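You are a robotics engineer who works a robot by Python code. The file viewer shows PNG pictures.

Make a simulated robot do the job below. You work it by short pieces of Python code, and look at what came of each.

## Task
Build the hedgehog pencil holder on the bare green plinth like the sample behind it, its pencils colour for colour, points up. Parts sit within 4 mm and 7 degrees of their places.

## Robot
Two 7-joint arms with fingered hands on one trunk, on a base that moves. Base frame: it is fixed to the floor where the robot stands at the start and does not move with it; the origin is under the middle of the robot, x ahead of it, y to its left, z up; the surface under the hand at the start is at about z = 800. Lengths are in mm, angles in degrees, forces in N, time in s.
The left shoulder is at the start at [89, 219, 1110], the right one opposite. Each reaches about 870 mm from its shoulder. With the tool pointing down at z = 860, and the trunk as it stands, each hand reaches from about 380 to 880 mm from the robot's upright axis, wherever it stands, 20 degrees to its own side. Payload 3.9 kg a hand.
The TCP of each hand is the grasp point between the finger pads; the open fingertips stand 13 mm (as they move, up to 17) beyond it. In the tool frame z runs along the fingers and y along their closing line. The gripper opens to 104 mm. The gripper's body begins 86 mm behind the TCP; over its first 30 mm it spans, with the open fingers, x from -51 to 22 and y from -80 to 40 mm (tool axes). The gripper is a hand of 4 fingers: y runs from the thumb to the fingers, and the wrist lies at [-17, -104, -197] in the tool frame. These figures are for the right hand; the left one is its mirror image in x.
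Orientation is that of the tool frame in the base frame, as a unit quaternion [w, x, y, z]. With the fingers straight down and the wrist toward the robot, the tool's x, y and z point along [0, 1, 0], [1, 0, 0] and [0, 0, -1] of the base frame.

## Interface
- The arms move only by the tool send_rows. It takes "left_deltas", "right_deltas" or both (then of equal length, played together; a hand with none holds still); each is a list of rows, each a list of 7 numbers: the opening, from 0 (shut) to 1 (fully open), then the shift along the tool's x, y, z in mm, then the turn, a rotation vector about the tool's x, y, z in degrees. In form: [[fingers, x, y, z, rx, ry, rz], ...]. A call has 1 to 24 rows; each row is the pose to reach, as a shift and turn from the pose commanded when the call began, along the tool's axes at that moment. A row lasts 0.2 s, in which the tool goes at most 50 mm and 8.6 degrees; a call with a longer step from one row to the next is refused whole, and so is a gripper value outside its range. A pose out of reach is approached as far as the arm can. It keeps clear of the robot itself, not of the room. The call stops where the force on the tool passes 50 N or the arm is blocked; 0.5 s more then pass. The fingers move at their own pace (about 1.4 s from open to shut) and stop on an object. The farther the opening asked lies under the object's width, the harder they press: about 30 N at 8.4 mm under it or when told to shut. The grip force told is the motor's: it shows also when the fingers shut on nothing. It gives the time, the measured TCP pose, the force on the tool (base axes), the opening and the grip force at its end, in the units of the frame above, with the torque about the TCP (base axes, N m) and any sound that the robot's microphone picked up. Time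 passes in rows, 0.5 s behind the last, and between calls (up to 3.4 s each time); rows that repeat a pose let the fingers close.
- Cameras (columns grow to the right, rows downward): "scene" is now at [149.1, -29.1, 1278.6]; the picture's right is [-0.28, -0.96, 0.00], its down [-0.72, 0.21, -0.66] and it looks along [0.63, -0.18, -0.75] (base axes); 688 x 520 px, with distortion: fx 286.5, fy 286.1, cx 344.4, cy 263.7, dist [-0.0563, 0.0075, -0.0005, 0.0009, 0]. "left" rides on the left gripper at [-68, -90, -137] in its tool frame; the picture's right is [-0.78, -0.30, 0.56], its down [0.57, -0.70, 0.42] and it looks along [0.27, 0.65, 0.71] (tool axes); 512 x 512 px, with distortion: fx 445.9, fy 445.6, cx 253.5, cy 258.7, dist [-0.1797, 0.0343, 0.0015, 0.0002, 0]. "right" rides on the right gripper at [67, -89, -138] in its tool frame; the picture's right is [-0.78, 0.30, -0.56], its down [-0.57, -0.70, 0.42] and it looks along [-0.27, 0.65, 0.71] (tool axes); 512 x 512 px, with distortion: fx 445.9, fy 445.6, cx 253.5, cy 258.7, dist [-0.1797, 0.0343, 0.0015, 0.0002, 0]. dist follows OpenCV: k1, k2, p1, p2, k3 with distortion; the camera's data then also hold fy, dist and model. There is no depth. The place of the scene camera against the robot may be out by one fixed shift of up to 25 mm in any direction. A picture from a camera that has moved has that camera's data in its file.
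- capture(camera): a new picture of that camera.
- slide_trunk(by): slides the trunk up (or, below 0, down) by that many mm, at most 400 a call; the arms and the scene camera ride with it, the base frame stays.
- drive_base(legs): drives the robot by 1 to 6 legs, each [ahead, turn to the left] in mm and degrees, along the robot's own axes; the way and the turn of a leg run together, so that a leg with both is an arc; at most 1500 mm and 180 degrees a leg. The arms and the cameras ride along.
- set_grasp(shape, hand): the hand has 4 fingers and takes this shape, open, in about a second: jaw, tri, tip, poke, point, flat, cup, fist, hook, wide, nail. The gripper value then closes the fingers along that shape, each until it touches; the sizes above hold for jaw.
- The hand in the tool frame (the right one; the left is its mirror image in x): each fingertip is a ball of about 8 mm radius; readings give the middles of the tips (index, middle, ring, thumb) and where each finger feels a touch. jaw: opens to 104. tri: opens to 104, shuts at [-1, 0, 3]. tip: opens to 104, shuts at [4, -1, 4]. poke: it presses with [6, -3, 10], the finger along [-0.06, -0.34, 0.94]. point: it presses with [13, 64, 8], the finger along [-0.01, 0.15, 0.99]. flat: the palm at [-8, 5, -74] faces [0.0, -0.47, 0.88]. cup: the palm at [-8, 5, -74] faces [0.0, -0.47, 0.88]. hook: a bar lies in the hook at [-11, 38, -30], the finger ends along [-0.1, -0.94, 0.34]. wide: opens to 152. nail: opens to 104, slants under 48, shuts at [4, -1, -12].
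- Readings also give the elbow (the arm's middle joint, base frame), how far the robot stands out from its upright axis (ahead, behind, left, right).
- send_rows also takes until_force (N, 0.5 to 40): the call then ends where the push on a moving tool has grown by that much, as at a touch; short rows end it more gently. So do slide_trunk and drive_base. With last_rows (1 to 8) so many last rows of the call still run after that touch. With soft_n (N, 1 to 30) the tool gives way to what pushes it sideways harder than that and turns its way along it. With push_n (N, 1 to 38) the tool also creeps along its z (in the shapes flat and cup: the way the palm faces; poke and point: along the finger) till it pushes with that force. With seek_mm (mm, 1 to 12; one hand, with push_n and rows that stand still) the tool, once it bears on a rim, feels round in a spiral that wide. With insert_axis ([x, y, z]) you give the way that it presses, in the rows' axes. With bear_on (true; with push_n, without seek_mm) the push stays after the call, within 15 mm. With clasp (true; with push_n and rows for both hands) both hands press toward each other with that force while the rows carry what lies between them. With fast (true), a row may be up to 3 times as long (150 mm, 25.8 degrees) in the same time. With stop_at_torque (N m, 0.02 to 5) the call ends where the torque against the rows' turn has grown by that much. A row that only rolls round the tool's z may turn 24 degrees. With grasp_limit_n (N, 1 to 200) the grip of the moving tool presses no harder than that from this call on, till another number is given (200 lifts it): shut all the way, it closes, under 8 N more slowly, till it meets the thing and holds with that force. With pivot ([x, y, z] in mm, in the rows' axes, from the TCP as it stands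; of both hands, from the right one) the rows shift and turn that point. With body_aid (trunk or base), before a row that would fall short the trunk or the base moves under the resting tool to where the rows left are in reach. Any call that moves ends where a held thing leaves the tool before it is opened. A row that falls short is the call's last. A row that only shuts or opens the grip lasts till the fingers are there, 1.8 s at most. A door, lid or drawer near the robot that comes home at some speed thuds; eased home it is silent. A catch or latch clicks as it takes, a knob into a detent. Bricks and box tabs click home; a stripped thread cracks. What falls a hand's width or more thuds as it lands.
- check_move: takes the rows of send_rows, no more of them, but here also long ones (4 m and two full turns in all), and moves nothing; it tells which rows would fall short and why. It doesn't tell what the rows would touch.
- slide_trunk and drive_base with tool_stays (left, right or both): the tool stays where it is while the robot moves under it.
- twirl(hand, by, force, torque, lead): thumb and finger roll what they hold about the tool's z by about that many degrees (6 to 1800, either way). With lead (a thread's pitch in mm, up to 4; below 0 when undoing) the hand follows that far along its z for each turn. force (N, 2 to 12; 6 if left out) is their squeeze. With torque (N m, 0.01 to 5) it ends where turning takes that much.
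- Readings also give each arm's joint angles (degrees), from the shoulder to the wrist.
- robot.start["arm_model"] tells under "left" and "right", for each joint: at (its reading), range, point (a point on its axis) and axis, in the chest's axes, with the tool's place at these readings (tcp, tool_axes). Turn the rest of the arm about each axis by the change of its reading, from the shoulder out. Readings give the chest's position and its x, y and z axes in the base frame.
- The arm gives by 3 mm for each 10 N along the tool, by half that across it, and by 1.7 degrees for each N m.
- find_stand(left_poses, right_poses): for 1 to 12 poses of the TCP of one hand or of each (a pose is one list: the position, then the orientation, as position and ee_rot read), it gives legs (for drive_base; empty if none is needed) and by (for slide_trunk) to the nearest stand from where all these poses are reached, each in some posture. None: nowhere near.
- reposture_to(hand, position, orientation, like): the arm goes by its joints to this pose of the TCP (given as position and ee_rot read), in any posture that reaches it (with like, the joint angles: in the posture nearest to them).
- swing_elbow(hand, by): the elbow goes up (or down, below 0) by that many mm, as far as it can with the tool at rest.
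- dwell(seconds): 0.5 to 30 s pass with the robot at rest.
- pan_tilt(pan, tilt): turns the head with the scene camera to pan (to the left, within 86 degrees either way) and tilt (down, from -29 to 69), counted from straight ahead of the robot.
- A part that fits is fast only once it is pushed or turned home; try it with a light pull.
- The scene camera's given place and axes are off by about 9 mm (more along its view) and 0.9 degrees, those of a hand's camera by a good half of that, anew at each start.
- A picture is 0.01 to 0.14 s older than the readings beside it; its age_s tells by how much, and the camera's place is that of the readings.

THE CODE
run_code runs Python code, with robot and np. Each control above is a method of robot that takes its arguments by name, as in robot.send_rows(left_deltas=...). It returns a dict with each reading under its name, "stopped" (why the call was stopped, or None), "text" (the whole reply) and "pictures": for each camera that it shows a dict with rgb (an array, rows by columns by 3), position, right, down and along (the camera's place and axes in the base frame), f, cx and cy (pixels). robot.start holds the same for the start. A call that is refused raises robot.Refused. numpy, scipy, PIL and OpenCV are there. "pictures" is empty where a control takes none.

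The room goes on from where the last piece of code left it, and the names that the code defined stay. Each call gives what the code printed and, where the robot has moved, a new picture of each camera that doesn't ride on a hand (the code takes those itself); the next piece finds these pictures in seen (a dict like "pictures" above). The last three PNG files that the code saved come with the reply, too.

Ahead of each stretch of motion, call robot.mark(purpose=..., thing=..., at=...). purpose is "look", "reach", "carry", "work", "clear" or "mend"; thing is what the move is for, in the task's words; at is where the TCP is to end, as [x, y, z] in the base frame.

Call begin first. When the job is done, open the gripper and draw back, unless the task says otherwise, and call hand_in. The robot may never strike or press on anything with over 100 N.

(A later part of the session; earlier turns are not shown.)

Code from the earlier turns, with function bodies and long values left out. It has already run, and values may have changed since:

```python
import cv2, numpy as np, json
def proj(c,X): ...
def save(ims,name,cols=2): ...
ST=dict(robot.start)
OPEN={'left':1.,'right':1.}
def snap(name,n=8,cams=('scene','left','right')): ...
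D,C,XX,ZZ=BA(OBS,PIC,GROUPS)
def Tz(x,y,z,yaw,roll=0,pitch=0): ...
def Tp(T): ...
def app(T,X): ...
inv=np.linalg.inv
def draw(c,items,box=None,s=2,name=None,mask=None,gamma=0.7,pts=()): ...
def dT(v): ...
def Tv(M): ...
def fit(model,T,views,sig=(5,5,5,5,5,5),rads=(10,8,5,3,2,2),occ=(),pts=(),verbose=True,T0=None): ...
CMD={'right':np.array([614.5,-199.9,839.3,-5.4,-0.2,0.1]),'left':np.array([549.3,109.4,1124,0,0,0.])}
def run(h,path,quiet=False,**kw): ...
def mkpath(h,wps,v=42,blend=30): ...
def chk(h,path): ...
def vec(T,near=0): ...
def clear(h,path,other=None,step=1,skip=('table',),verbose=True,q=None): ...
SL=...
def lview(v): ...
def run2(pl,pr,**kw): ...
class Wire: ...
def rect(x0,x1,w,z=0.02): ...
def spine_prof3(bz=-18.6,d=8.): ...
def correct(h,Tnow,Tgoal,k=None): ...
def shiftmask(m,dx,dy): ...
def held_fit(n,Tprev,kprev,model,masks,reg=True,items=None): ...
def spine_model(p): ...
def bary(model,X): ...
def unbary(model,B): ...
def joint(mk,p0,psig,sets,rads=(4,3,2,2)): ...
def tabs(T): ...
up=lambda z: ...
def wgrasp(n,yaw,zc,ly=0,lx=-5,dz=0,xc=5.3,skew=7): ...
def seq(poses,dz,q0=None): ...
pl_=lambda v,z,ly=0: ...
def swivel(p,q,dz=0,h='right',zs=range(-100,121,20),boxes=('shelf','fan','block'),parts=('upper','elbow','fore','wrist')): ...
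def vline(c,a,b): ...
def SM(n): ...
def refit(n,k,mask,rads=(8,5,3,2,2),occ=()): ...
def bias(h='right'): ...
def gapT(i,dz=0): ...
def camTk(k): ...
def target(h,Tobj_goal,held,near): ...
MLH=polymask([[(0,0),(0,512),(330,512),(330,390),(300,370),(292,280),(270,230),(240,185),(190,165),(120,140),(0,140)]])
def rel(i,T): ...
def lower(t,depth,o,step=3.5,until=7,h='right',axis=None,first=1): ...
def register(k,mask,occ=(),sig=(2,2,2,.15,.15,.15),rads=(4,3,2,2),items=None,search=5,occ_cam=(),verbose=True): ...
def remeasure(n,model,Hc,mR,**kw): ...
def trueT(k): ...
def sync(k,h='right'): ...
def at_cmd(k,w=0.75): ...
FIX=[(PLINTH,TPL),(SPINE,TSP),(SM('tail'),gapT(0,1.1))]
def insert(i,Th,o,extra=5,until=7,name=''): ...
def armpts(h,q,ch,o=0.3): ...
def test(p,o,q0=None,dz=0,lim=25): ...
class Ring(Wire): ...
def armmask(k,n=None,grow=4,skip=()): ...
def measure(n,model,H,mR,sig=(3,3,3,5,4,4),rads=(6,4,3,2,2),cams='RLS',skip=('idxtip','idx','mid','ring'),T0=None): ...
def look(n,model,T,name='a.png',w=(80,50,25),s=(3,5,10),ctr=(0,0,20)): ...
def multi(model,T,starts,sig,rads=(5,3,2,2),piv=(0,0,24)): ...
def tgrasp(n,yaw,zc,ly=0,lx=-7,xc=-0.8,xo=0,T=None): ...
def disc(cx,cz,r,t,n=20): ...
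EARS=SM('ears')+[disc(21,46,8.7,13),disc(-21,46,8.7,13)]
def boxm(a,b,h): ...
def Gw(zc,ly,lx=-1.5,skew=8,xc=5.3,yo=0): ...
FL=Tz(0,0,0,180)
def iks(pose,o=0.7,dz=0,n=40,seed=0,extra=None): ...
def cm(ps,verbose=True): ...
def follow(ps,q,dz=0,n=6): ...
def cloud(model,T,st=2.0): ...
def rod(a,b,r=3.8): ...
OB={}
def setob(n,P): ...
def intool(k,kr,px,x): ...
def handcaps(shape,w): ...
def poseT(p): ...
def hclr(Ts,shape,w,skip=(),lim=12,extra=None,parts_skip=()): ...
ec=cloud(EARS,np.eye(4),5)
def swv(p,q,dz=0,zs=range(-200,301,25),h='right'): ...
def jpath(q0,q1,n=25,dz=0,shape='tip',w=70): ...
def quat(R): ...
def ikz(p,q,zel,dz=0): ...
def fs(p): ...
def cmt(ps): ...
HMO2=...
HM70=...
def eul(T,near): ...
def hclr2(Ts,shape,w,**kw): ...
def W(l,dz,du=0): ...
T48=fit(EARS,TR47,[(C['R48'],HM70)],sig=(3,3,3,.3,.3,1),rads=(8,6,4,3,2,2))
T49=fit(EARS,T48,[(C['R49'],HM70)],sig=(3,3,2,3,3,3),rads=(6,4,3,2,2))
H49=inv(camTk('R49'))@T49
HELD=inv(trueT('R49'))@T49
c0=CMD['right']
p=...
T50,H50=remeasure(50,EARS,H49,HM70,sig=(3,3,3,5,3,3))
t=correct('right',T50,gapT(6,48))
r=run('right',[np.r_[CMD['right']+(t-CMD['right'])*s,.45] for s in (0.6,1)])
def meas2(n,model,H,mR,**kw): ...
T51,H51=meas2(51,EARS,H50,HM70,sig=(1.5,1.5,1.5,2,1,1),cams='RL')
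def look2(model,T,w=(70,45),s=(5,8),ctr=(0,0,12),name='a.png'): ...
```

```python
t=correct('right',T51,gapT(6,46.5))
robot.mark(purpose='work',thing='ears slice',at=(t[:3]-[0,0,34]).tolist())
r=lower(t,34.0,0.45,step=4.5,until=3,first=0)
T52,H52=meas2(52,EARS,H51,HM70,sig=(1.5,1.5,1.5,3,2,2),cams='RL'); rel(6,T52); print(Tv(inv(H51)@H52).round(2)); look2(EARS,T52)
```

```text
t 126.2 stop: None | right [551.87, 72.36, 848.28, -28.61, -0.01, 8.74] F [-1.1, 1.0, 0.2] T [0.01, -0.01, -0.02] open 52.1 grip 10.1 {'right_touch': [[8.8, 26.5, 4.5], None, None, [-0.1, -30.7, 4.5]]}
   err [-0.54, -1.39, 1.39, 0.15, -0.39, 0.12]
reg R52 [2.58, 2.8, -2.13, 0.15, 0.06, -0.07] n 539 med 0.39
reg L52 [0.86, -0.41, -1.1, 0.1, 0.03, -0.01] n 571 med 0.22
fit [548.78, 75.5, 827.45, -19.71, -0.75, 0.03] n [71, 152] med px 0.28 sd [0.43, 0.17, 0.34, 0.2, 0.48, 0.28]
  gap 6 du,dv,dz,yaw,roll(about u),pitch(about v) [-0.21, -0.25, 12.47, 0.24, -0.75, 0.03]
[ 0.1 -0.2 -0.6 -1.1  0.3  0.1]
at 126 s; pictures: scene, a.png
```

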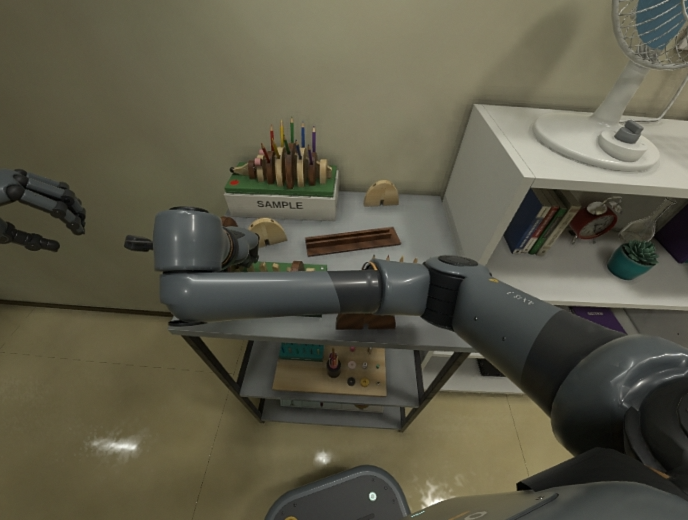

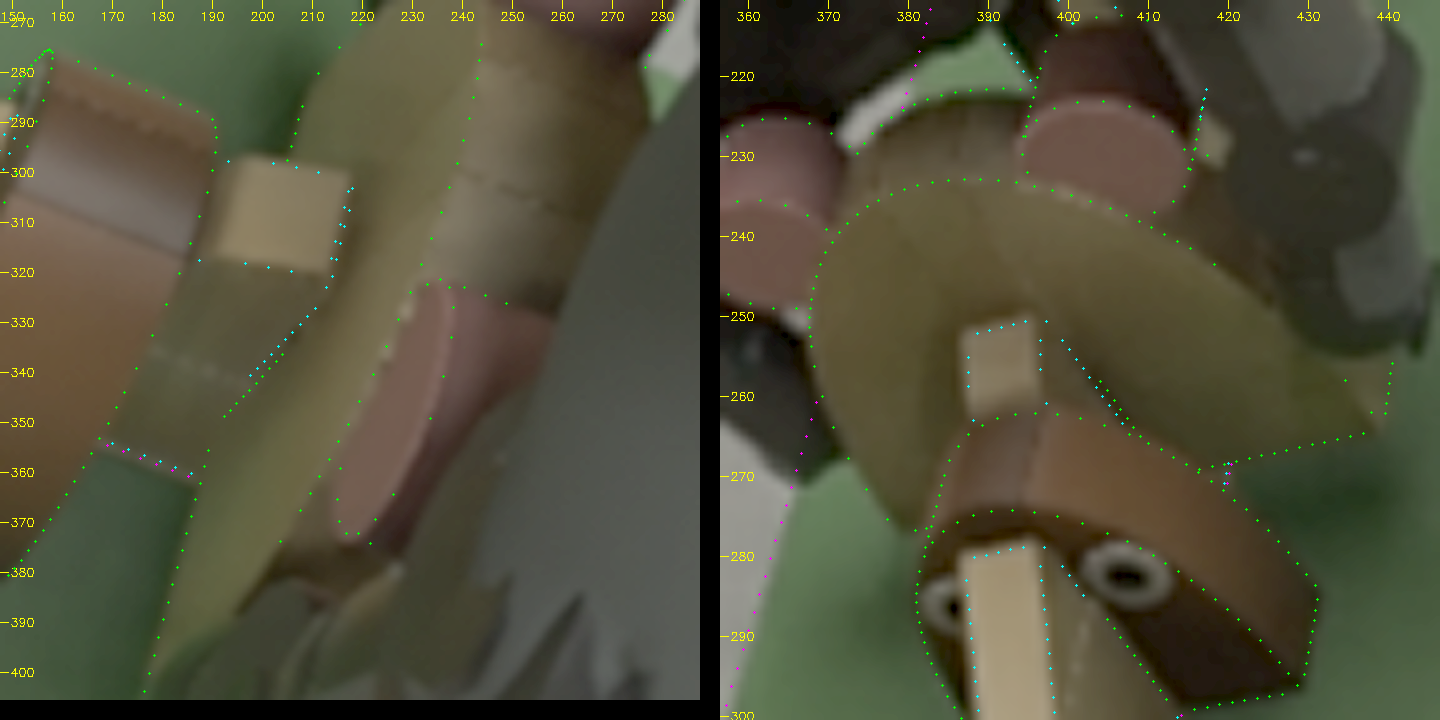

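```python
FIX.append((EARS,gapT(6,1.2))); setob('ears',cloud(EARS,gapT(6,1.2),1.5))
def Tnear(T,yaw): return T if abs((Tp(T)[3]-yaw+180)%360-180)<90 else T@FL
Tb=Tnear(SL['brownL'][1],-27); Gb=Gw(24,9,lx=-1.0,skew=6.8,xc=4.8); Gb[0,3]+=1.0; gb=vec(Tb@Gb,-30); print(gb)
print(hclr2([up(z)@Tb@Gb for z in (0,10,20,30,45)],'tip',84,lim=14))
for z in (15,12,9,6): print(z,hclr2([gapT(5,z)@inv(inv(Gb))],'tip',76,lim=10,skip=('brownL',)))
c0=CMD['right']
OPEN['right']=0.70; p=mkpath('right',[np.r_[c0+[0,0,50,0,0,0],.72,25],np.r_[(c0+gb)/2+[0,0,68,0,0,0],.82],np.r_[gb+[0,0,48,0,0,0],.84]],blend=[20,40]); OPEN['right']=.45
print(len(p),hclr2([poseT(x) for x in p],'tip',76,lim=14)); _=clear('right',np.vstack([p,np.r_[gb,.8]])); chk('right',np.vstack([p,np.r_[gb,.8]]))
```

```text
[698.6  85.1 826.  -34.4   0.1   9. ]
{'brownL:idxtip': 6.7, 'brownL:thumbtip': 4.4, 'brownL:thumb': 8.9, 'brownL:mid': 4.6, 'brownL:idx': 13.4}
15 {'spine:ring': 2.2, 'spine:mid': 4.5}
12 {'spine:ring': -0.8, 'spine:mid': 1.7}
9 {'spine:ring': -3.8, 'spine:mid': -0.9}
6 {'spine:ring': -6.7, 'spine:mid': -3.3}
7 {'ears:idxtip': 13.2, 'ears:thumbtip': 3.9, 'ears:thumb': 6.5, 'ears:mid': 12.3}
right ik err 0.0 q [ 85.5  12.4 -88.4  62.   52.9 -76.3 113.5] elbow [ 375.6 -171.8 1073.8] {'sbox': (20, 'idx', 7), 'shog': (33, 'idx', 6), 'block': (61, 'upper', 0), 'tab2': (13, 'thumbtip', 7), 'arm': (61, 'cam', 'idx', 3)}
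8 rows: every row is in reach
at 126 s; pictures: scene
```

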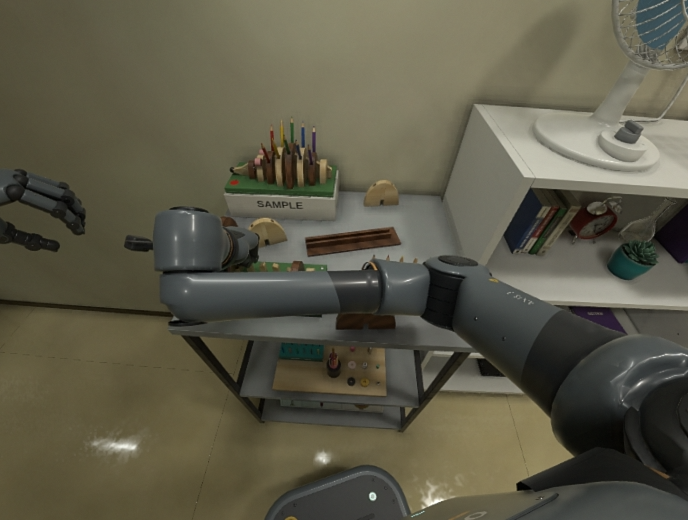

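```python
robot.mark(purpose='clear',thing='ears slice',at=(c0[:3]+[0,0,60]).tolist())
OPEN['right']=0.70; p=mkpath('right',[np.r_[c0+[0,0,62,0,0,0],.74,28],np.r_[(c0+gb)/2+[0,0,72,0,0,0],.82],np.r_[gb+[0,0,48,0,0,0],.84]],blend=[15,40])
print(hclr2([poseT(x) for x in p],'tip',76,lim=14))
r=run('right',np.vstack([np.r_[c0+[0,0,1,0,0,0],0.70],p[:3]]))
robot.mark(purpose='reach',thing='brown slice',at=gb[:3].tolist())
r=run('right',p[3:]); print(ST['right_joint angles'],ST['right_elbow'])
snap(53); register('L53',armmask('L53',grow=2)|MLH,search=3,items=FIX[:-1],occ=FIX[-1:]); register('S53',armmask('S53',grow=3),search=0,items=FIX[:-1],occ=FIX[-1:])
Tq=fit(EARS,gapT(6,1.2),[(C['L53'],armmask('L53',grow=2)|MLH),(C['S53'],armmask('S53',grow=3))],sig=(1,1,4,2,2,2),rads=(6,4,3,2),occ=FIX[:-1]); rel(6,Tq)
save([draw(C['L53'],FIX,(300,150,480,330),4,None,gamma=0.55),draw(C['R53'],[(SM('brownL'),Tb)],(80,190,320,470),3,None,gamma=0.55)],'a.png')
```

```text
{'spine:ring': 12.6, 'spine:mid': 14.0, 'ears:idxtip': 13.4, 'ears:thumbtip': 4.2, 'ears:thumb': 5.9, 'ears:mid': 11.0}
t 127.5 stop: None | right [559.84, 72.48, 908.62, -29.14, 0.06, 8.8] F [0.0, 0.8, -0.6] T [0.03, -0.04, 0.0] open 79.6 grip 0.0 {}
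   err [0.42, -1.81, 1.21, -0.11, -0.31, 0.17]
t 129.0 stop: None | right [698.26, 83.54, 876.87, -34.11, -0.29, 9.3] F [-0.2, 0.1, -0.2] T [0.0, 0.0, -0.02] open 86.8 grip 0.1 {}
   err [-0.36, -1.6, 2.84, 0.25, -0.38, 0.26]
[74.8, 7.9, -62.2, 61.3, 30.9, -89.3, 100.3] [363.8, -166.3, 1028.2]
reg L53 [0.72, -0.46, -0.72, 0.09, 0.04, 0.02] n 928 med 0.18
reg S53 [0.19, -0.56, -0.79, 0.02, -0.02, -0.02] n 1245 med 0.09
fit [548.72, 75.82, 814.45, -20.47, 0.71, -0.33] n [40, 83] med px 0.25 sd [0.69, 0.8, 0.69, 1.13, 1.01, 1.33]
  gap 6 du,dv,dz,yaw,roll(about u),pitch(about v) [-0.38, 0.04, -0.54, -0.52, 0.71, -0.33]
at 129 s; pictures: scene, a.png
```

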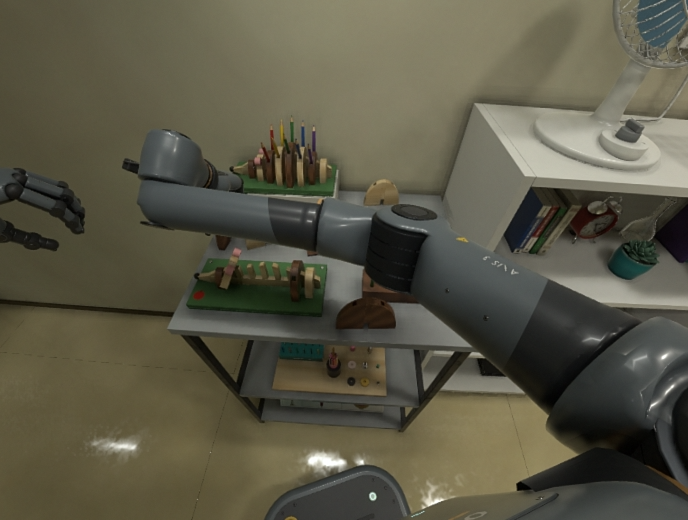

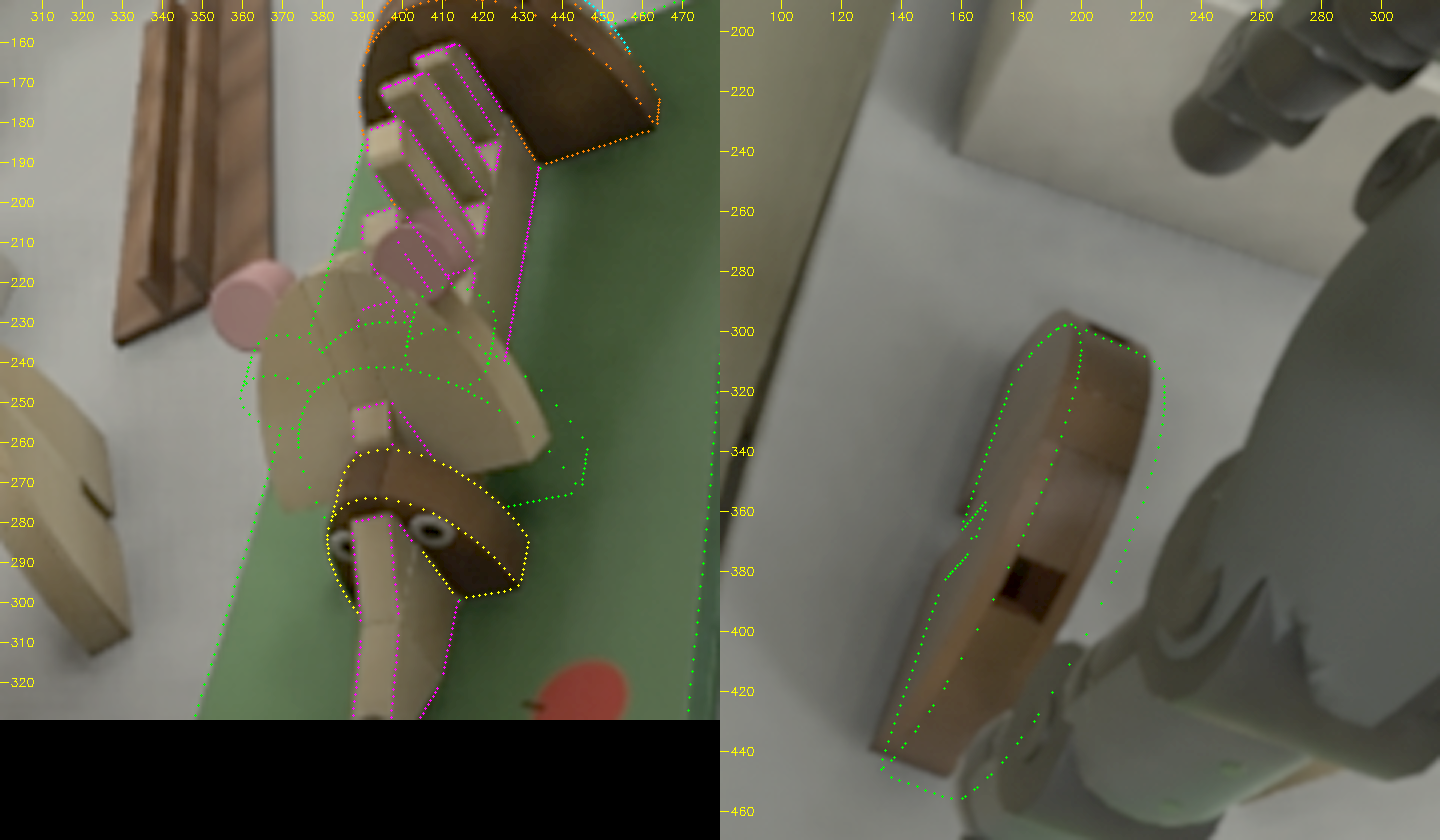

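```python
FX=FIX[:-1]; measure.views=[(C['L53'],armmask('L53',grow=2)|MLH),(C['S53'],armmask('S53',grow=3))]
best=None
for dz in (10,13,16):
  for rx in (0,6,12):
    Tq=fit(EARS,gapT(6,dz)@dT(np.array([0,0,0,rx,0,0.])),measure.views,sig=(2,3,4,8,6,4),rads=(6,4,3,2),occ=FX,verbose=False)
    if best is None or fit.score>best[0]: best=(fit.score,Tq,fit.med)
Tq=best[1]; print(best[0],best[2]); rel(6,Tq)
save([draw(C['L53'],[(EARS,Tq)]+FX,(340,190,460,310),6,None,gamma=0.55),draw(C['S53'],[(EARS,Tq)]+FX,(205,240,265,300),12,None,gamma=0.6)],'a.png')
```

```text
160.83654758283996 0.18703724915807063
  gap 6 du,dv,dz,yaw,roll(about u),pitch(about v) [0.44, 9.85, 21.03, -0.41, 25.3, -0.04]
at 129 s; pictures: a.png
```

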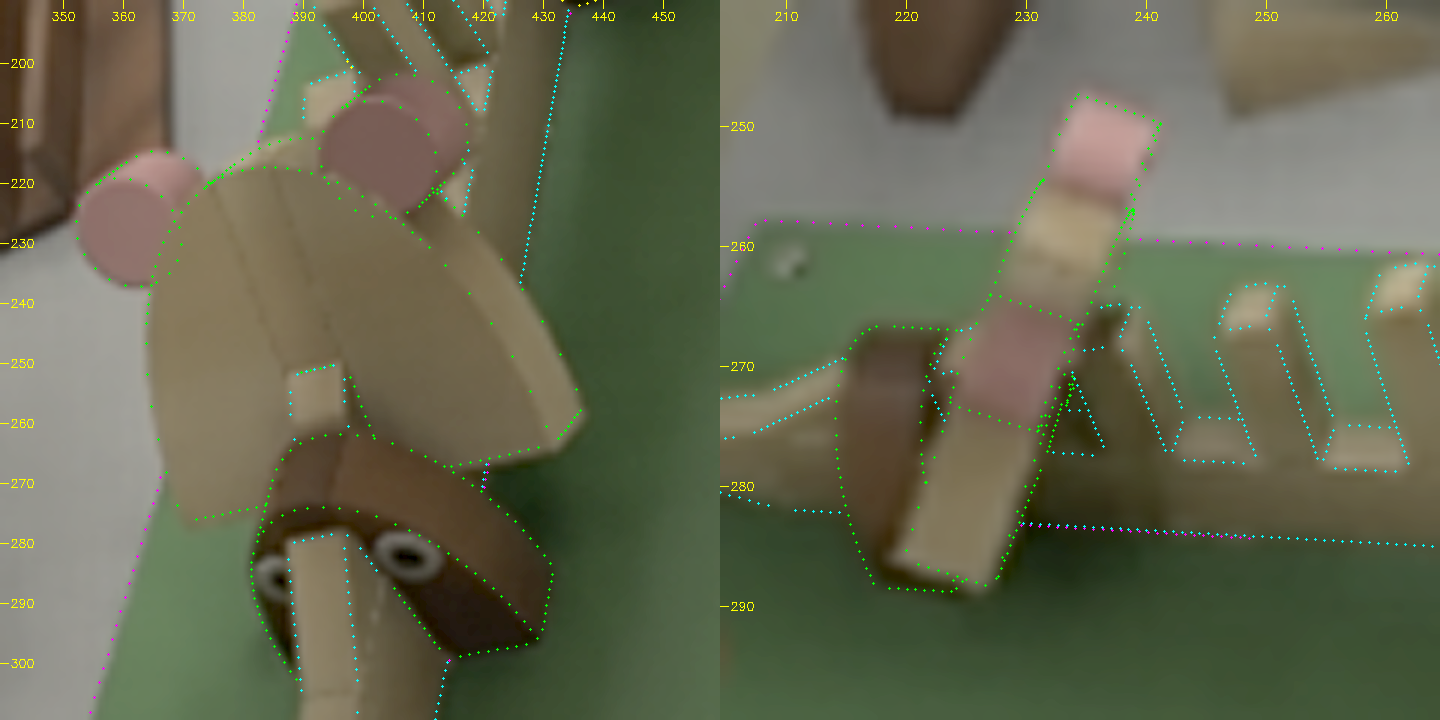

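```python
FIX.pop(); setob('ears',cloud(EARS,Tq,1.5))
G4=Gw(44.5,5,lx=-1.0,skew=8,xc=4.6); G4[0,3]+=0.8; g4=vec(Tq@G4,-28); print(g4)
print(hclr2([up(z)@Tq@G4 for z in (0,5,10,20,30)],'tip',76,lim=14)); print(hclr2([gapT(6,1.2)@G4],'tip',74,lim=14,skip=('ears',)))
c0=CMD['right']
p=mkpath('right',[np.r_[c0+[-25,0,32,0,0,0],.80],np.r_[g4+[10,0,40,0,0,0],.76],np.r_[g4+[0,0,20,0,0,0],.74,18]],blend=[30,20])
print(len(p),hclr2([poseT(x) for x in p],'tip',80,lim=14)); _=clear('right',np.vstack([p,np.r_[g4,.8]])); chk('right',np.vstack([p,np.r_[g4,.8],np.r_[vec(gapT(6,1.2)@G4,-28),.5]]))
```

```text
[544.4  61.8 876.5 -29.6   3.6  30.1]
{'spine:ring': 7.8, 'ears:idxtip': 9.2, 'ears:thumbtip': 7.3, 'ears:thumb': 10.8}
{}
7 {}
right ik err 0.0 q [ 58.3  37.3 -69.2 119.5  23.9 -87.2 128. ] elbow [ 332.3 -331.4  990.1] {'shelf': (47, 'upper', 4), 'sbox': (30, 'idxtip', 0), 'shog': (39, 'idx', 0), 'block': (67, 'upper', 7), 'tab2': (67, 'thumbtip', 7)}
9 rows: every row is in reach
at 129 s; pictures: scene
```

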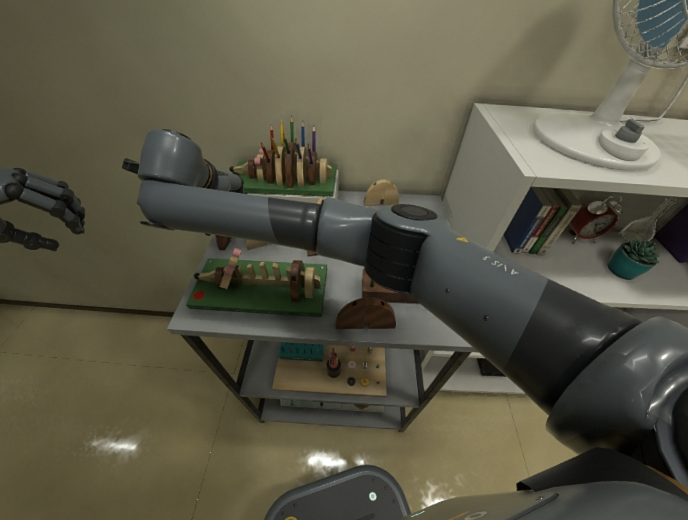

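```python
def fine(p,start=None,n=3):
    P=np.vstack([CMD['right'] if start is None else start,np.array(p)[:,:6]]); return [poseT(a+(b-a)*s) for a,b in zip(P[:-1],P[1:]) for s in np.linspace(0,1,n+1)[1:]]
print(hclr2(fine(p),'tip',80,lim=18))
robot.mark(purpose='mend',thing='ears slice',at=g4[:3].tolist())
r=run('right',p); print(ST['right_joint angles'],ST['right_elbow'],ST['right_fingertips'])
snap(54); mL=armmask('L54',grow=1)|MLH
register('R54',HM70|HMO2,occ=[(EARS,Tq)]); register('L54',mL,occ=[(EARS,Tq)],search=3); measure.views=[(C['R54'],HM70|HMO2),(C['L54'],mL)]
T54=fit(EARS,Tq,measure.views,sig=(1,1,1,2,2,2),rads=(4,3,2,2),occ=FIX); rel(6,T54); print(vec(trueT('R54'),-28),CMD['right'])
TRr=fit(EARS,T54,measure.views[:1],sig=(3,3,3,1,1,1),rads=(4,3,2,2),occ=FIX); rel(6,TRr)
look2(EARS,T54,w=(110,60),s=(3,6),ctr=(0,0,25))
```

```text
{'ears:thumbtip': 14.0, 'ears:idxtip': 15.8}
t 130.8 stop: None | right [542.03, 59.25, 898.63, -29.69, 3.21, 30.1] F [0.1, -0.7, -1.1] T [-0.02, 0.02, 0.0] open 73.1 grip 0.1 {}
   err [-2.37, -2.56, 2.1, -0.09, -0.41, -0.02]
[48.7, 29.0, -57.7, 119.0, 17.1, -94.8, 116.2] [311.7, -308.5, 939.8] [[10.6, 45.2, 3.9], [-11.5, -3.0, -46.6], [-29.6, -7.3, -54.3], [-0.3, -46.6, 3.1]]
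reg R54 [2.04, 0.35, -1.56, 0.01, -0.04, -0.17] n 562 med 0.21
reg L54 [0.45, -0.51, -1.26, 0.09, 0.04, 0.01] n 738 med 0.18
fit [552.61, 86.46, 837.1, -19.82, 26.77, -0.23] n [141, 186] med px 0.32 sd [0.22, 0.17, 0.19, 0.23, 0.34, 0.29]
  gap 6 du,dv,dz,yaw,roll(about u),pitch(about v) [-0.35, 11.37, 22.12, 0.13, 26.77, -0.23]
[540.5  57.6 899.8 -29.5   3.2  30. ] [544.4  61.8 896.5 -29.6   3.6  30.1]
fit [552.09, 86.6, 838.29, -20.3, 26.7, -0.18] n [143] med px 0.19 sd [0.35, 0.23, 0.66, 0.21, 0.37, 0.26]
  gap 6 du,dv,dz,yaw,roll(about u),pitch(about v) [-0.88, 11.32, 23.31, -0.34, 26.7, -0.18]
at 131 s; pictures: scene, a.png
```

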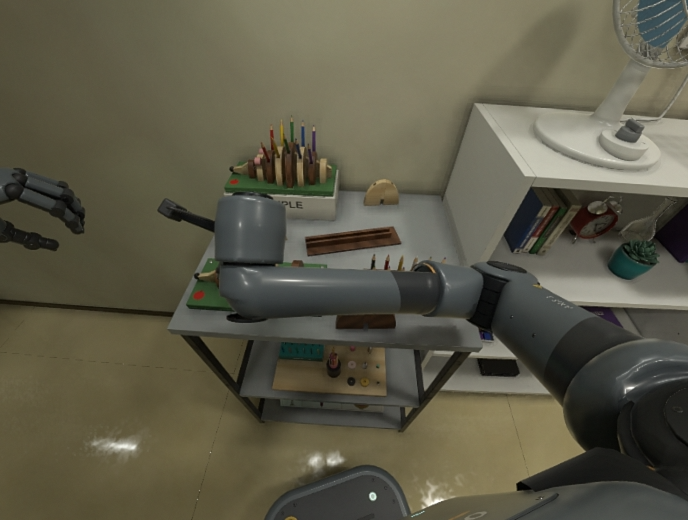

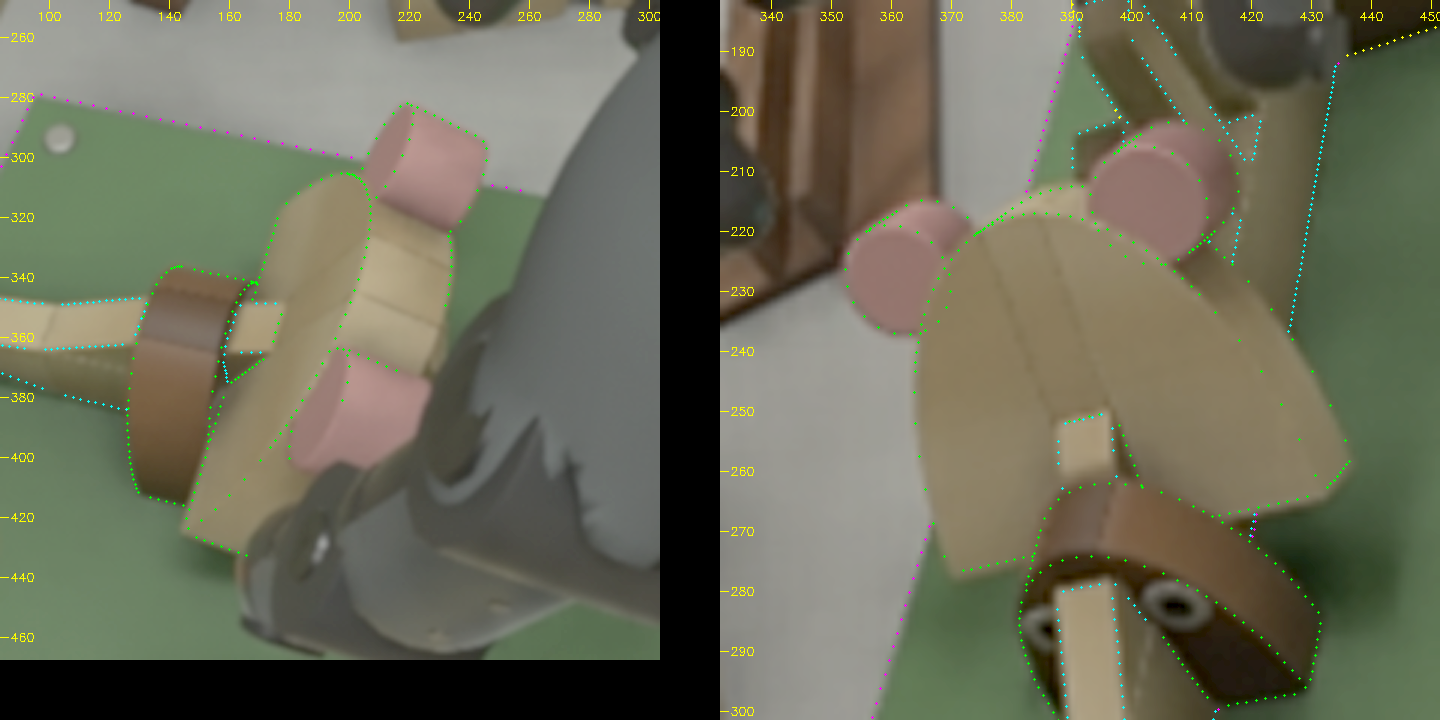

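```python
sync('R54'); Tq=T54@dT(Tv(inv(T54)@TRr)*0.4)
G4=Gw(45,3,lx=-1.0,skew=8,xc=4.6); G4[0,3]+=0.8; g4=vec(Tq@G4,-28); print(g4)
r=run('right',mkpath('right',[np.r_[g4+[0,0,10,0,0,0],.72,14],np.r_[g4,.70,10]],blend=5),until_force=2.5); print(ST['right_joint angles'],ST['right_elbow'])
snap(55,cams=('right','left')); mL=armmask('L55',grow=1)|MLH
register('R55',HM70,occ=[(EARS,Tq)]); register('L55',mL,occ=[(EARS,Tq)],search=3); measure.views=[(C['R55'],HM70),(C['L55'],mL)]
T55=fit(EARS,Tq,measure.views[:1],sig=(2,2,2,1,1,1),rads=(4,3,2,2),occ=FIX); rel(6,T55)
print(app(inv(T55)@trueT('R55'),np.array(ST['right_fingertips'])).round(1))
look2(EARS,T55,w=(110,60),s=(3,6),ctr=(0,0,35))
```

```text
sync [-3.92, -4.22, 3.3, 0.08, -0.43, -0.09]
[543.6  62.4 878.1 -29.1   3.3  29.6]
t 132.1 stop: None | right [546.81, 64.8, 875.23, -29.22, 3.29, 30.09] F [0.0, 0.1, 0.0] T [-0.01, -0.01, 0.0] open 72.0 grip 0.0 {}
   err [3.24, 2.4, -2.87, -0.12, -0.04, 0.5]
[47.8, 28.9, -60.2, 116.7, 15.4, -91.4, 117.1] [307.8, -309.7, 931.8]
reg R55 [2.86, 0.97, -3.14, 0.0, -0.04, -0.18] n 478 med 0.23
reg L55 [0.43, -0.55, -1.55, 0.1, 0.04, -0.0] n 654 med 0.16
fit [552.07, 86.63, 837.94, -19.87, 26.91, -0.19] n [132] med px 0.25 sd [0.39, 0.23, 0.69, 0.22, 0.33, 0.25]
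  gap 6 du,dv,dz,yaw,roll(about u),pitch(about v) [-0.92, 11.34, 22.96, 0.08, 26.91, -0.19]
[[ 45.7   0.2  43.3]
 [ -5.1 -18.4  92.4]
 [-12.1 -36.1  99. ]
 [-45.    2.5  44.2]]
at 132 s; pictures: scene, a.png
```

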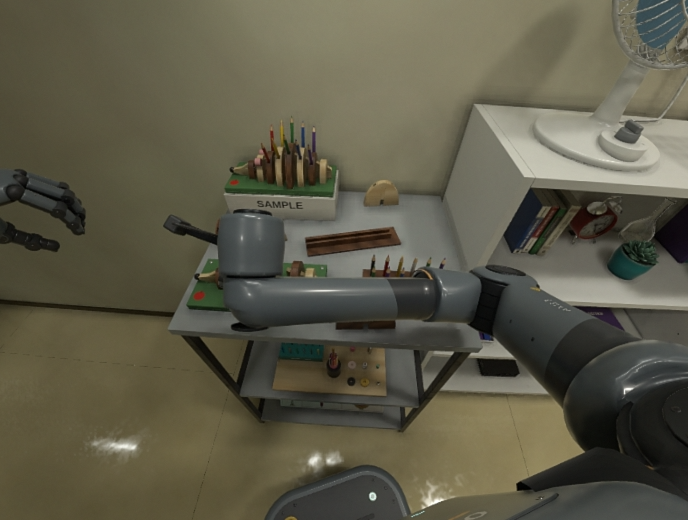

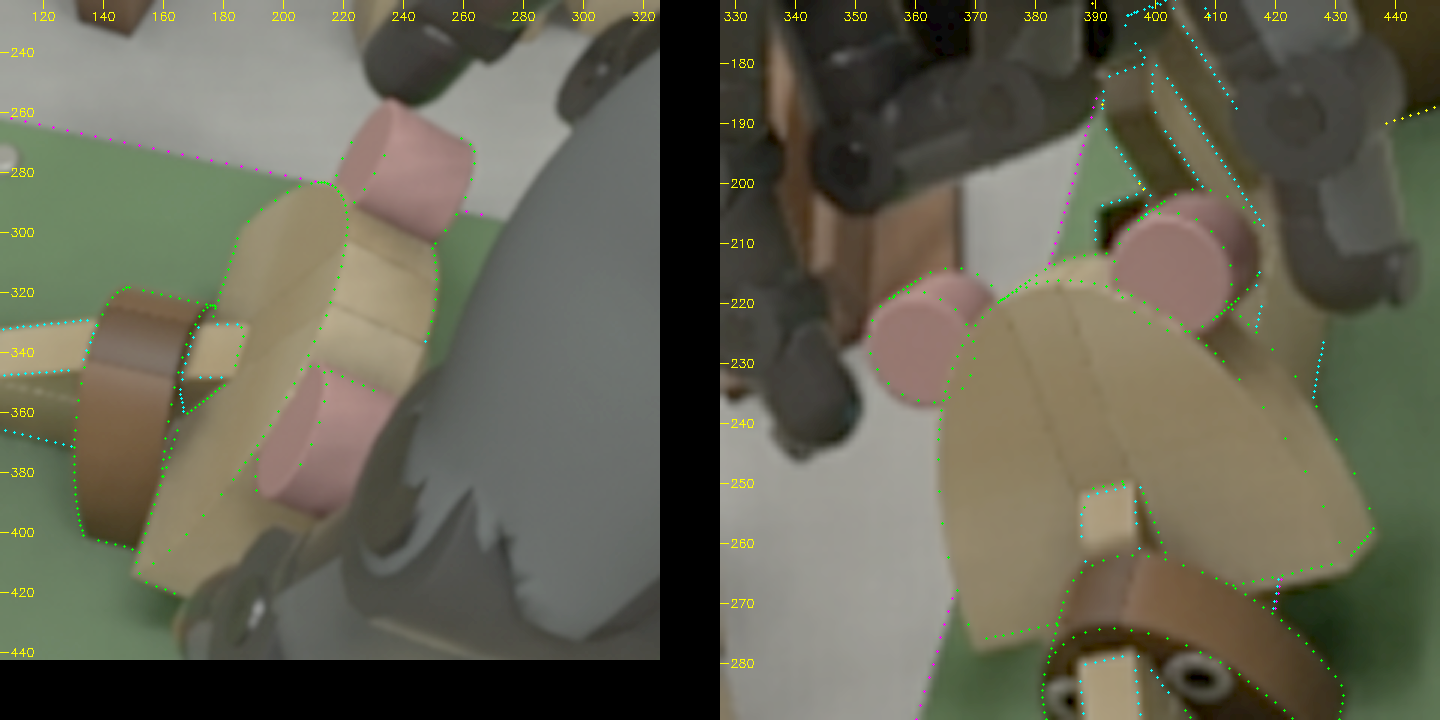

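```python
c0=CMD['right']+np.r_[T55[:3,:3]@np.array([0,-1.0,0.8]),0,0,0]
r=run('right',[np.r_[c0,0.62],np.r_[c0,0.48],np.r_[c0,0.48]],grasp_limit_n=7); print(ST['right_fingertips'])
H55=inv(camTk('R55'))@T55
snap(56,cams=('right','left')); mL=armmask('L56',grow=0,skip=('idxtip','idx','mid','ring'))|MLH
register('R56',HM70,occ=[(EARS,T55)]); register('L56',mL,occ=[(EARS,T55)],search=3); measure.views=[(C['R56'],HM70),(C['L56'],mL)]
T56=fit(EARS,T54,measure.views,sig=(2,2,2,3,2,2),rads=(4,3,2,2),occ=FIX); rel(6,T56); H56=inv(camTk('R56'))@T56
print(app(inv(T56)@trueT('R56'),np.array([t for t in r['right_touch'] if t is not None])).round(1))
look2(EARS,T56,w=(110,60),s=(3,6),ctr=(0,0,35))
```

```text
t 133.9 stop: None | right [546.62, 62.86, 876.67, -29.05, 3.1, 30.16] F [-0.3, 0.1, 0.4] T [0.01, 0.0, 0.0] open 53.2 grip 7.1 {'right_mean force': [0.57, 0.64, -0.07], 'right_touch': [[8.7, 26.3, 3.3], None, None, [1.0, -31.0, 0.2]]}
   err [3.48, 1.64, -1.69, 0.06, -0.22, 0.56]
[[9.6, 32.3, 3.5], [-11.7, -2.8, -52.0], [-29.8, -6.9, -60.6], [-0.5, -37.0, 2.6]]
reg R56 [1.34, 1.21, -2.37, -0.11, 0.03, -0.15] n 477 med 0.29
reg L56 [0.05, -0.57, -1.63, 0.1, 0.06, -0.01] n 662 med 0.19
fit [552.18, 86.93, 837.82, -19.22, 27.6, -0.86] n [133, 168] med px 0.29 sd [0.21, 0.14, 0.2, 0.2, 0.3, 0.24]
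  gap 6 du,dv,dz,yaw,roll(about u),pitch(about v) [-0.92, 11.66, 22.83, 0.73, 27.6, -0.86]
[[ 28.2  -0.2  45. ]
 [-29.6   0.9  47.1]]
at 134 s; pictures: scene, a.png
```

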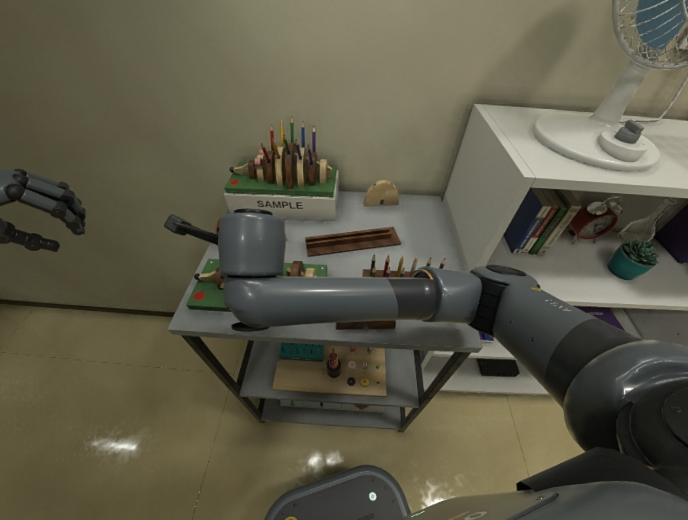

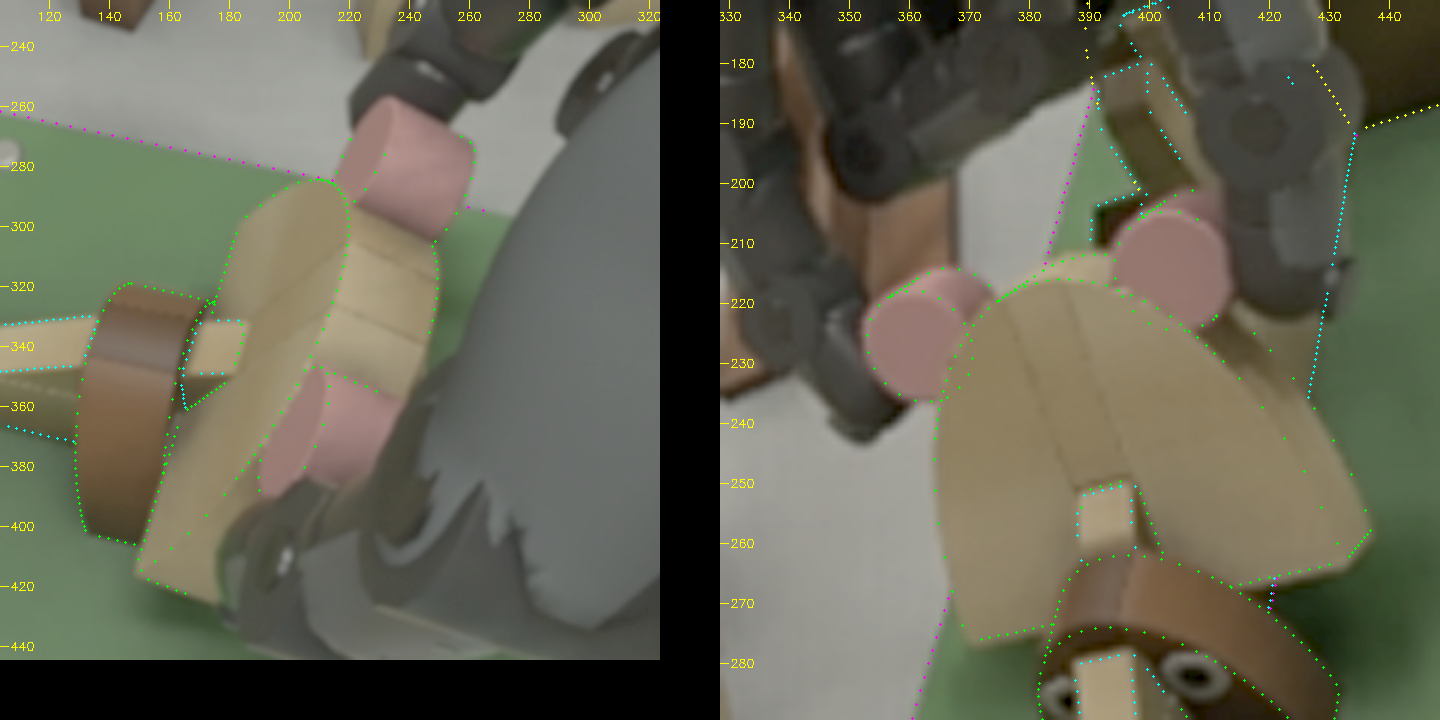

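```python
M0=inv(gapT(6))@T56; n0=app(M0,[0,0,18.8]); a0=np.array(Tp(M0)[3:])
rows=[]
for s,sz in [(0.05,0.35),(0.25,0.7),(0.5,0.9),(0.75,1),(0.93,1),(1,1)]:
    n=np.array([n0[0]*(1-s),n0[1]*(1-s),n0[2]+(46.5-n0[2])*sz]); Mk=Tz(*n,*(a0*(1-s)))@up(-18.8)
    rows.append(np.r_[correct('right',T56,gapT(6)@Mk),0.48])
print(np.array(rows).round(1)); chk('right',np.array(rows))
r=run('right',rows,until_force=4); print(ST['right_joint angles'],ST['right_elbow'])
T57,H57=meas2(57,EARS,H56,HM70,sig=(1.5,1.5,1.5,6,2,2),cams='RL'); rel(6,T57); print(Tv(inv(H56)@H57).round(2)); look2(EARS,T57,w=(90,55),s=(4,6),ctr=(0,0,20))
```

```text
[[543.3  61.6 881.3 -29.1   3.1  28.2   0.5]
 [544.1  63.3 885.3 -28.9   2.3  22.8   0.5]
 [545.3  65.5 888.4 -28.8   1.3  15.9   0.5]
 [546.5  67.9 890.4 -28.9   0.4   9.1   0.5]
 [547.4  69.7 891.  -28.9  -0.2   4.1   0.5]
 [547.7  70.4 891.2 -29.   -0.5   2.2   0.5]]
6 rows: every row is in reach
t 135.6 stop: None | right [550.86, 71.57, 889.97, -28.6, -0.55, 2.51] F [-0.8, 0.2, 0.0] T [0.0, 0.02, -0.01] open 53.1 grip 6.7 {'right_touch': [[9.5, 27.0, 3.1], None, None, [0.0, -31.0, -0.1]]}
   err [3.12, 1.15, -1.28, 0.37, -0.06, 0.28]
[64.6, 16.4, -62.4, 99.2, 29.0, -113.4, 105.2] [353.3, -221.3, 987.4]
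reg R57 [1.29, 2.29, -2.28, -0.0, -0.07, 0.04] n 591 med 0.33
reg L57 [0.29, -0.5, -1.51, 0.09, 0.04, -0.01] n 686 med 0.17
fit [548.13, 76.33, 844.11, -19.75, -0.23, 0.3] n [138, 171] med px 0.22 sd [0.22, 0.15, 0.29, 0.21, 0.3, 0.23]
  gap 6 du,dv,dz,yaw,roll(about u),pitch(about v) [-1.11, 0.31, 29.12, 0.21, -0.24, 0.3]
[-0.3 -0.2  0.6 -0.2  0.2 -0.1]
at 136 s; pictures: scene, a.png
```

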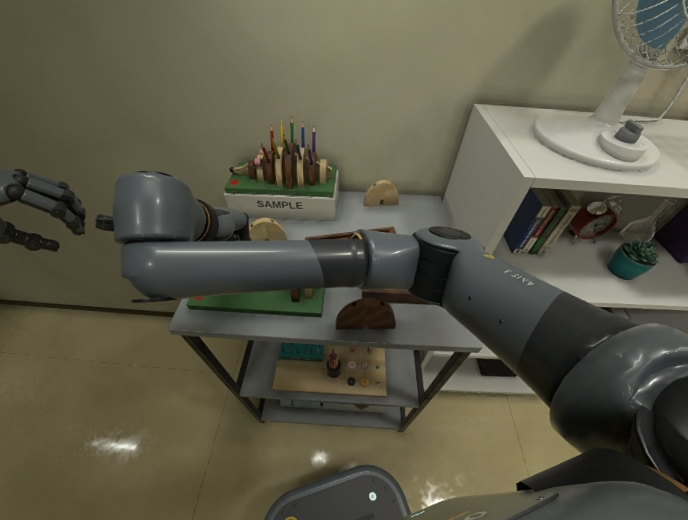

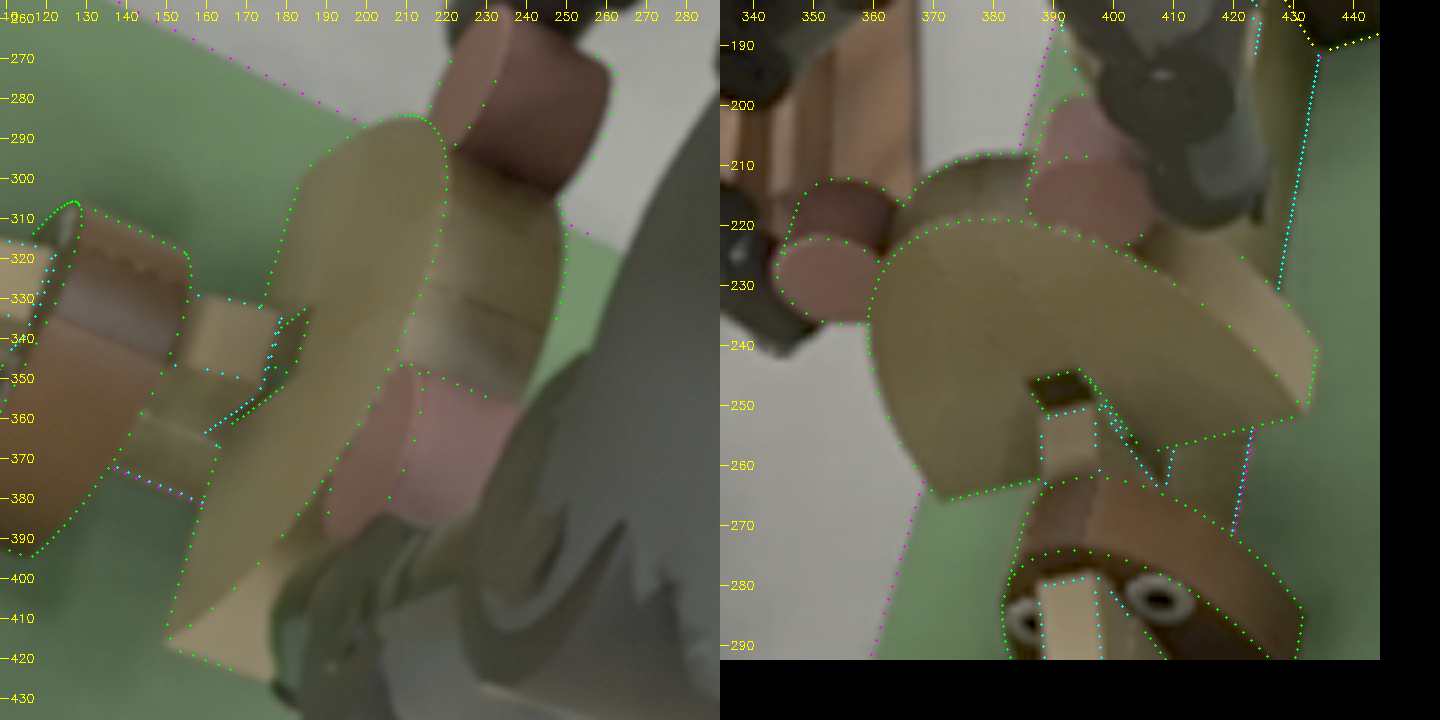

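```python
t=correct('right',T57,gapT(6,28))
robot.mark(purpose='work',thing='ears slice',at=(t[:3]-[0,0,27]).tolist())
r=lower(t,30,0.48,step=4.3,until=3,first=0)
T58,H58=meas2(58,EARS,H57,HM70,sig=(1.5,1.5,1.5,4,2,2),cams='RL'); rel(6,T58); print(Tv(inv(H57)@H58).round(2)); look2(EARS,T58,w=(90,55),s=(4,6),ctr=(0,0,20))
```

```text
t 137.7 stop: None | right [550.5, 72.5, 858.01, -29.19, -0.46, 2.52] F [0.8, 0.2, -0.6] T [-0.04, -0.03, -0.03] open 46.2 grip 2.7 {'right_touch': [[9.2, 26.6, -0.7], None, None, [1.0, -27.8, -2.7]]}
   err [2.14, 2.85, -2.09, -0.02, 0.28, 0.02]
reg R58 [3.0, 1.5, -1.77, 0.13, -0.02, -0.13] n 567 med 0.31
reg L58 [0.64, -0.6, -1.35, 0.08, 0.03, -0.01] n 615 med 0.19
fit [549.19, 73.34, 814.77, -19.42, -1.0, -1.06] n [33, 53] med px 0.42 sd [0.66, 0.36, 0.74, 0.48, 0.86, 0.5]
  gap 6 du,dv,dz,yaw,roll(about u),pitch(about v) [0.91, -2.14, -0.22, 0.53, -1.0, -1.07]
[ 1.1 -1.9  1.4 -0.7 -1.4  0.7]
at 138 s; pictures: scene, a.png
```

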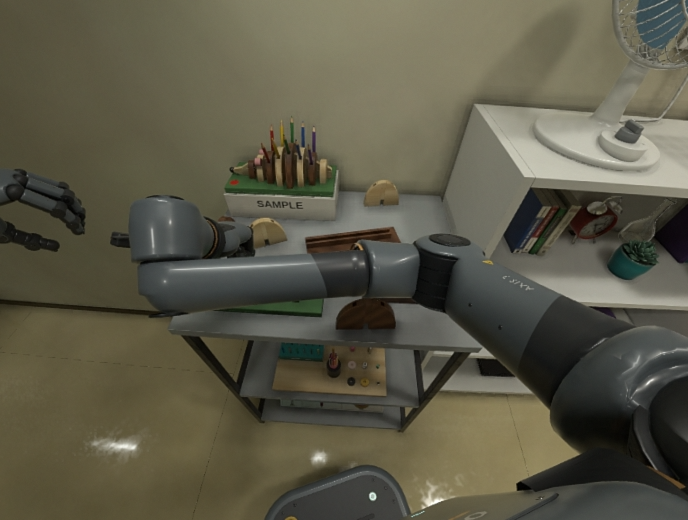

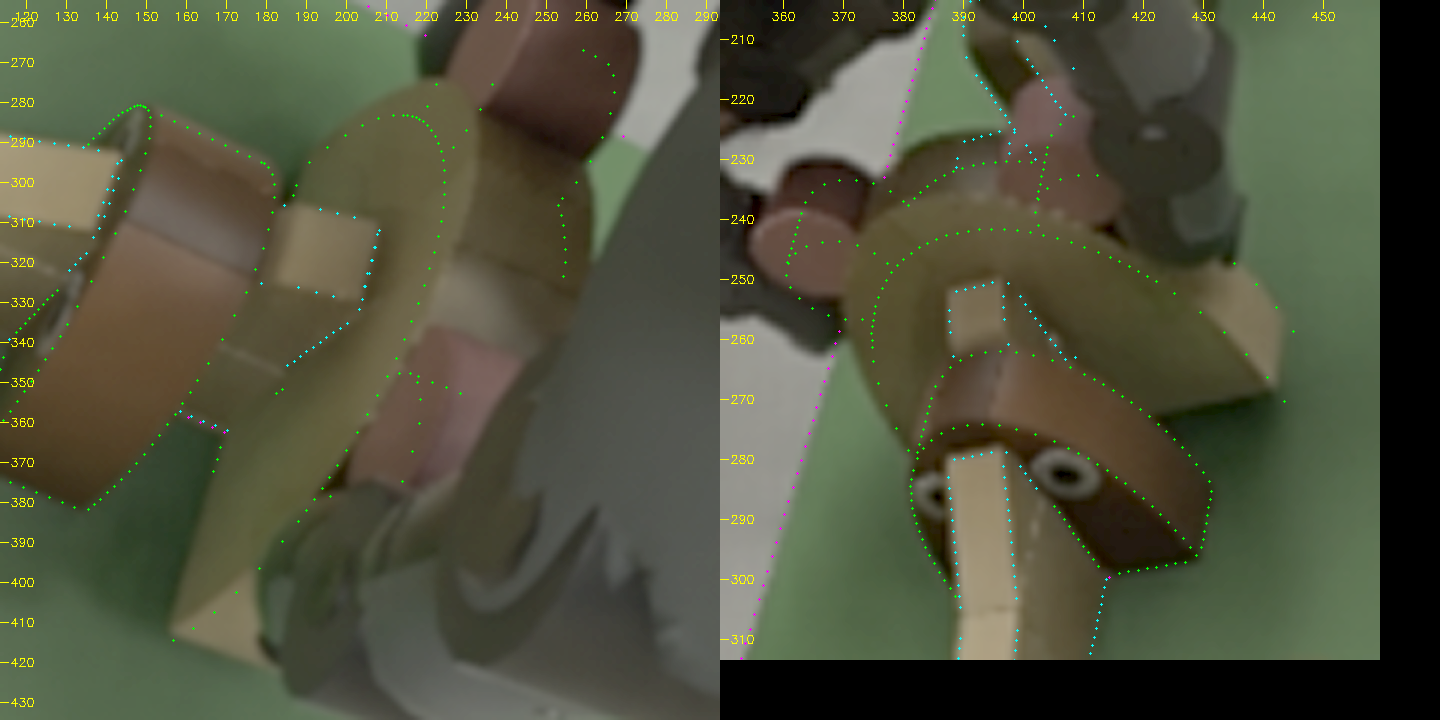

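```python
T58=multi(EARS,gapT(6,0),[(0,0,z,0,ry,0) for z in (1,4,7,10) for ry in (-3,0,3)],sig=(2,2,3,3,4,2)); rel(6,T58)
print(app(inv(T58)@trueT('R58'),np.array([t for t in r['right_touch'] if t is not None])).round(1))
look2(EARS,T58,w=(90,55),s=(4,6),ctr=(0,0,20))
```

```text
best 146.3 0.22 (0, 0, 10, 0, 3, 0)
  gap 6 du,dv,dz,yaw,roll(about u),pitch(about v) [-0.6, 0.38, 8.03, -0.7, 0.36, 1.74]
[[ 28.1   0.2  39.6]
 [-26.9  -0.1  39. ]]
at 138 s; pictures: a.png
```

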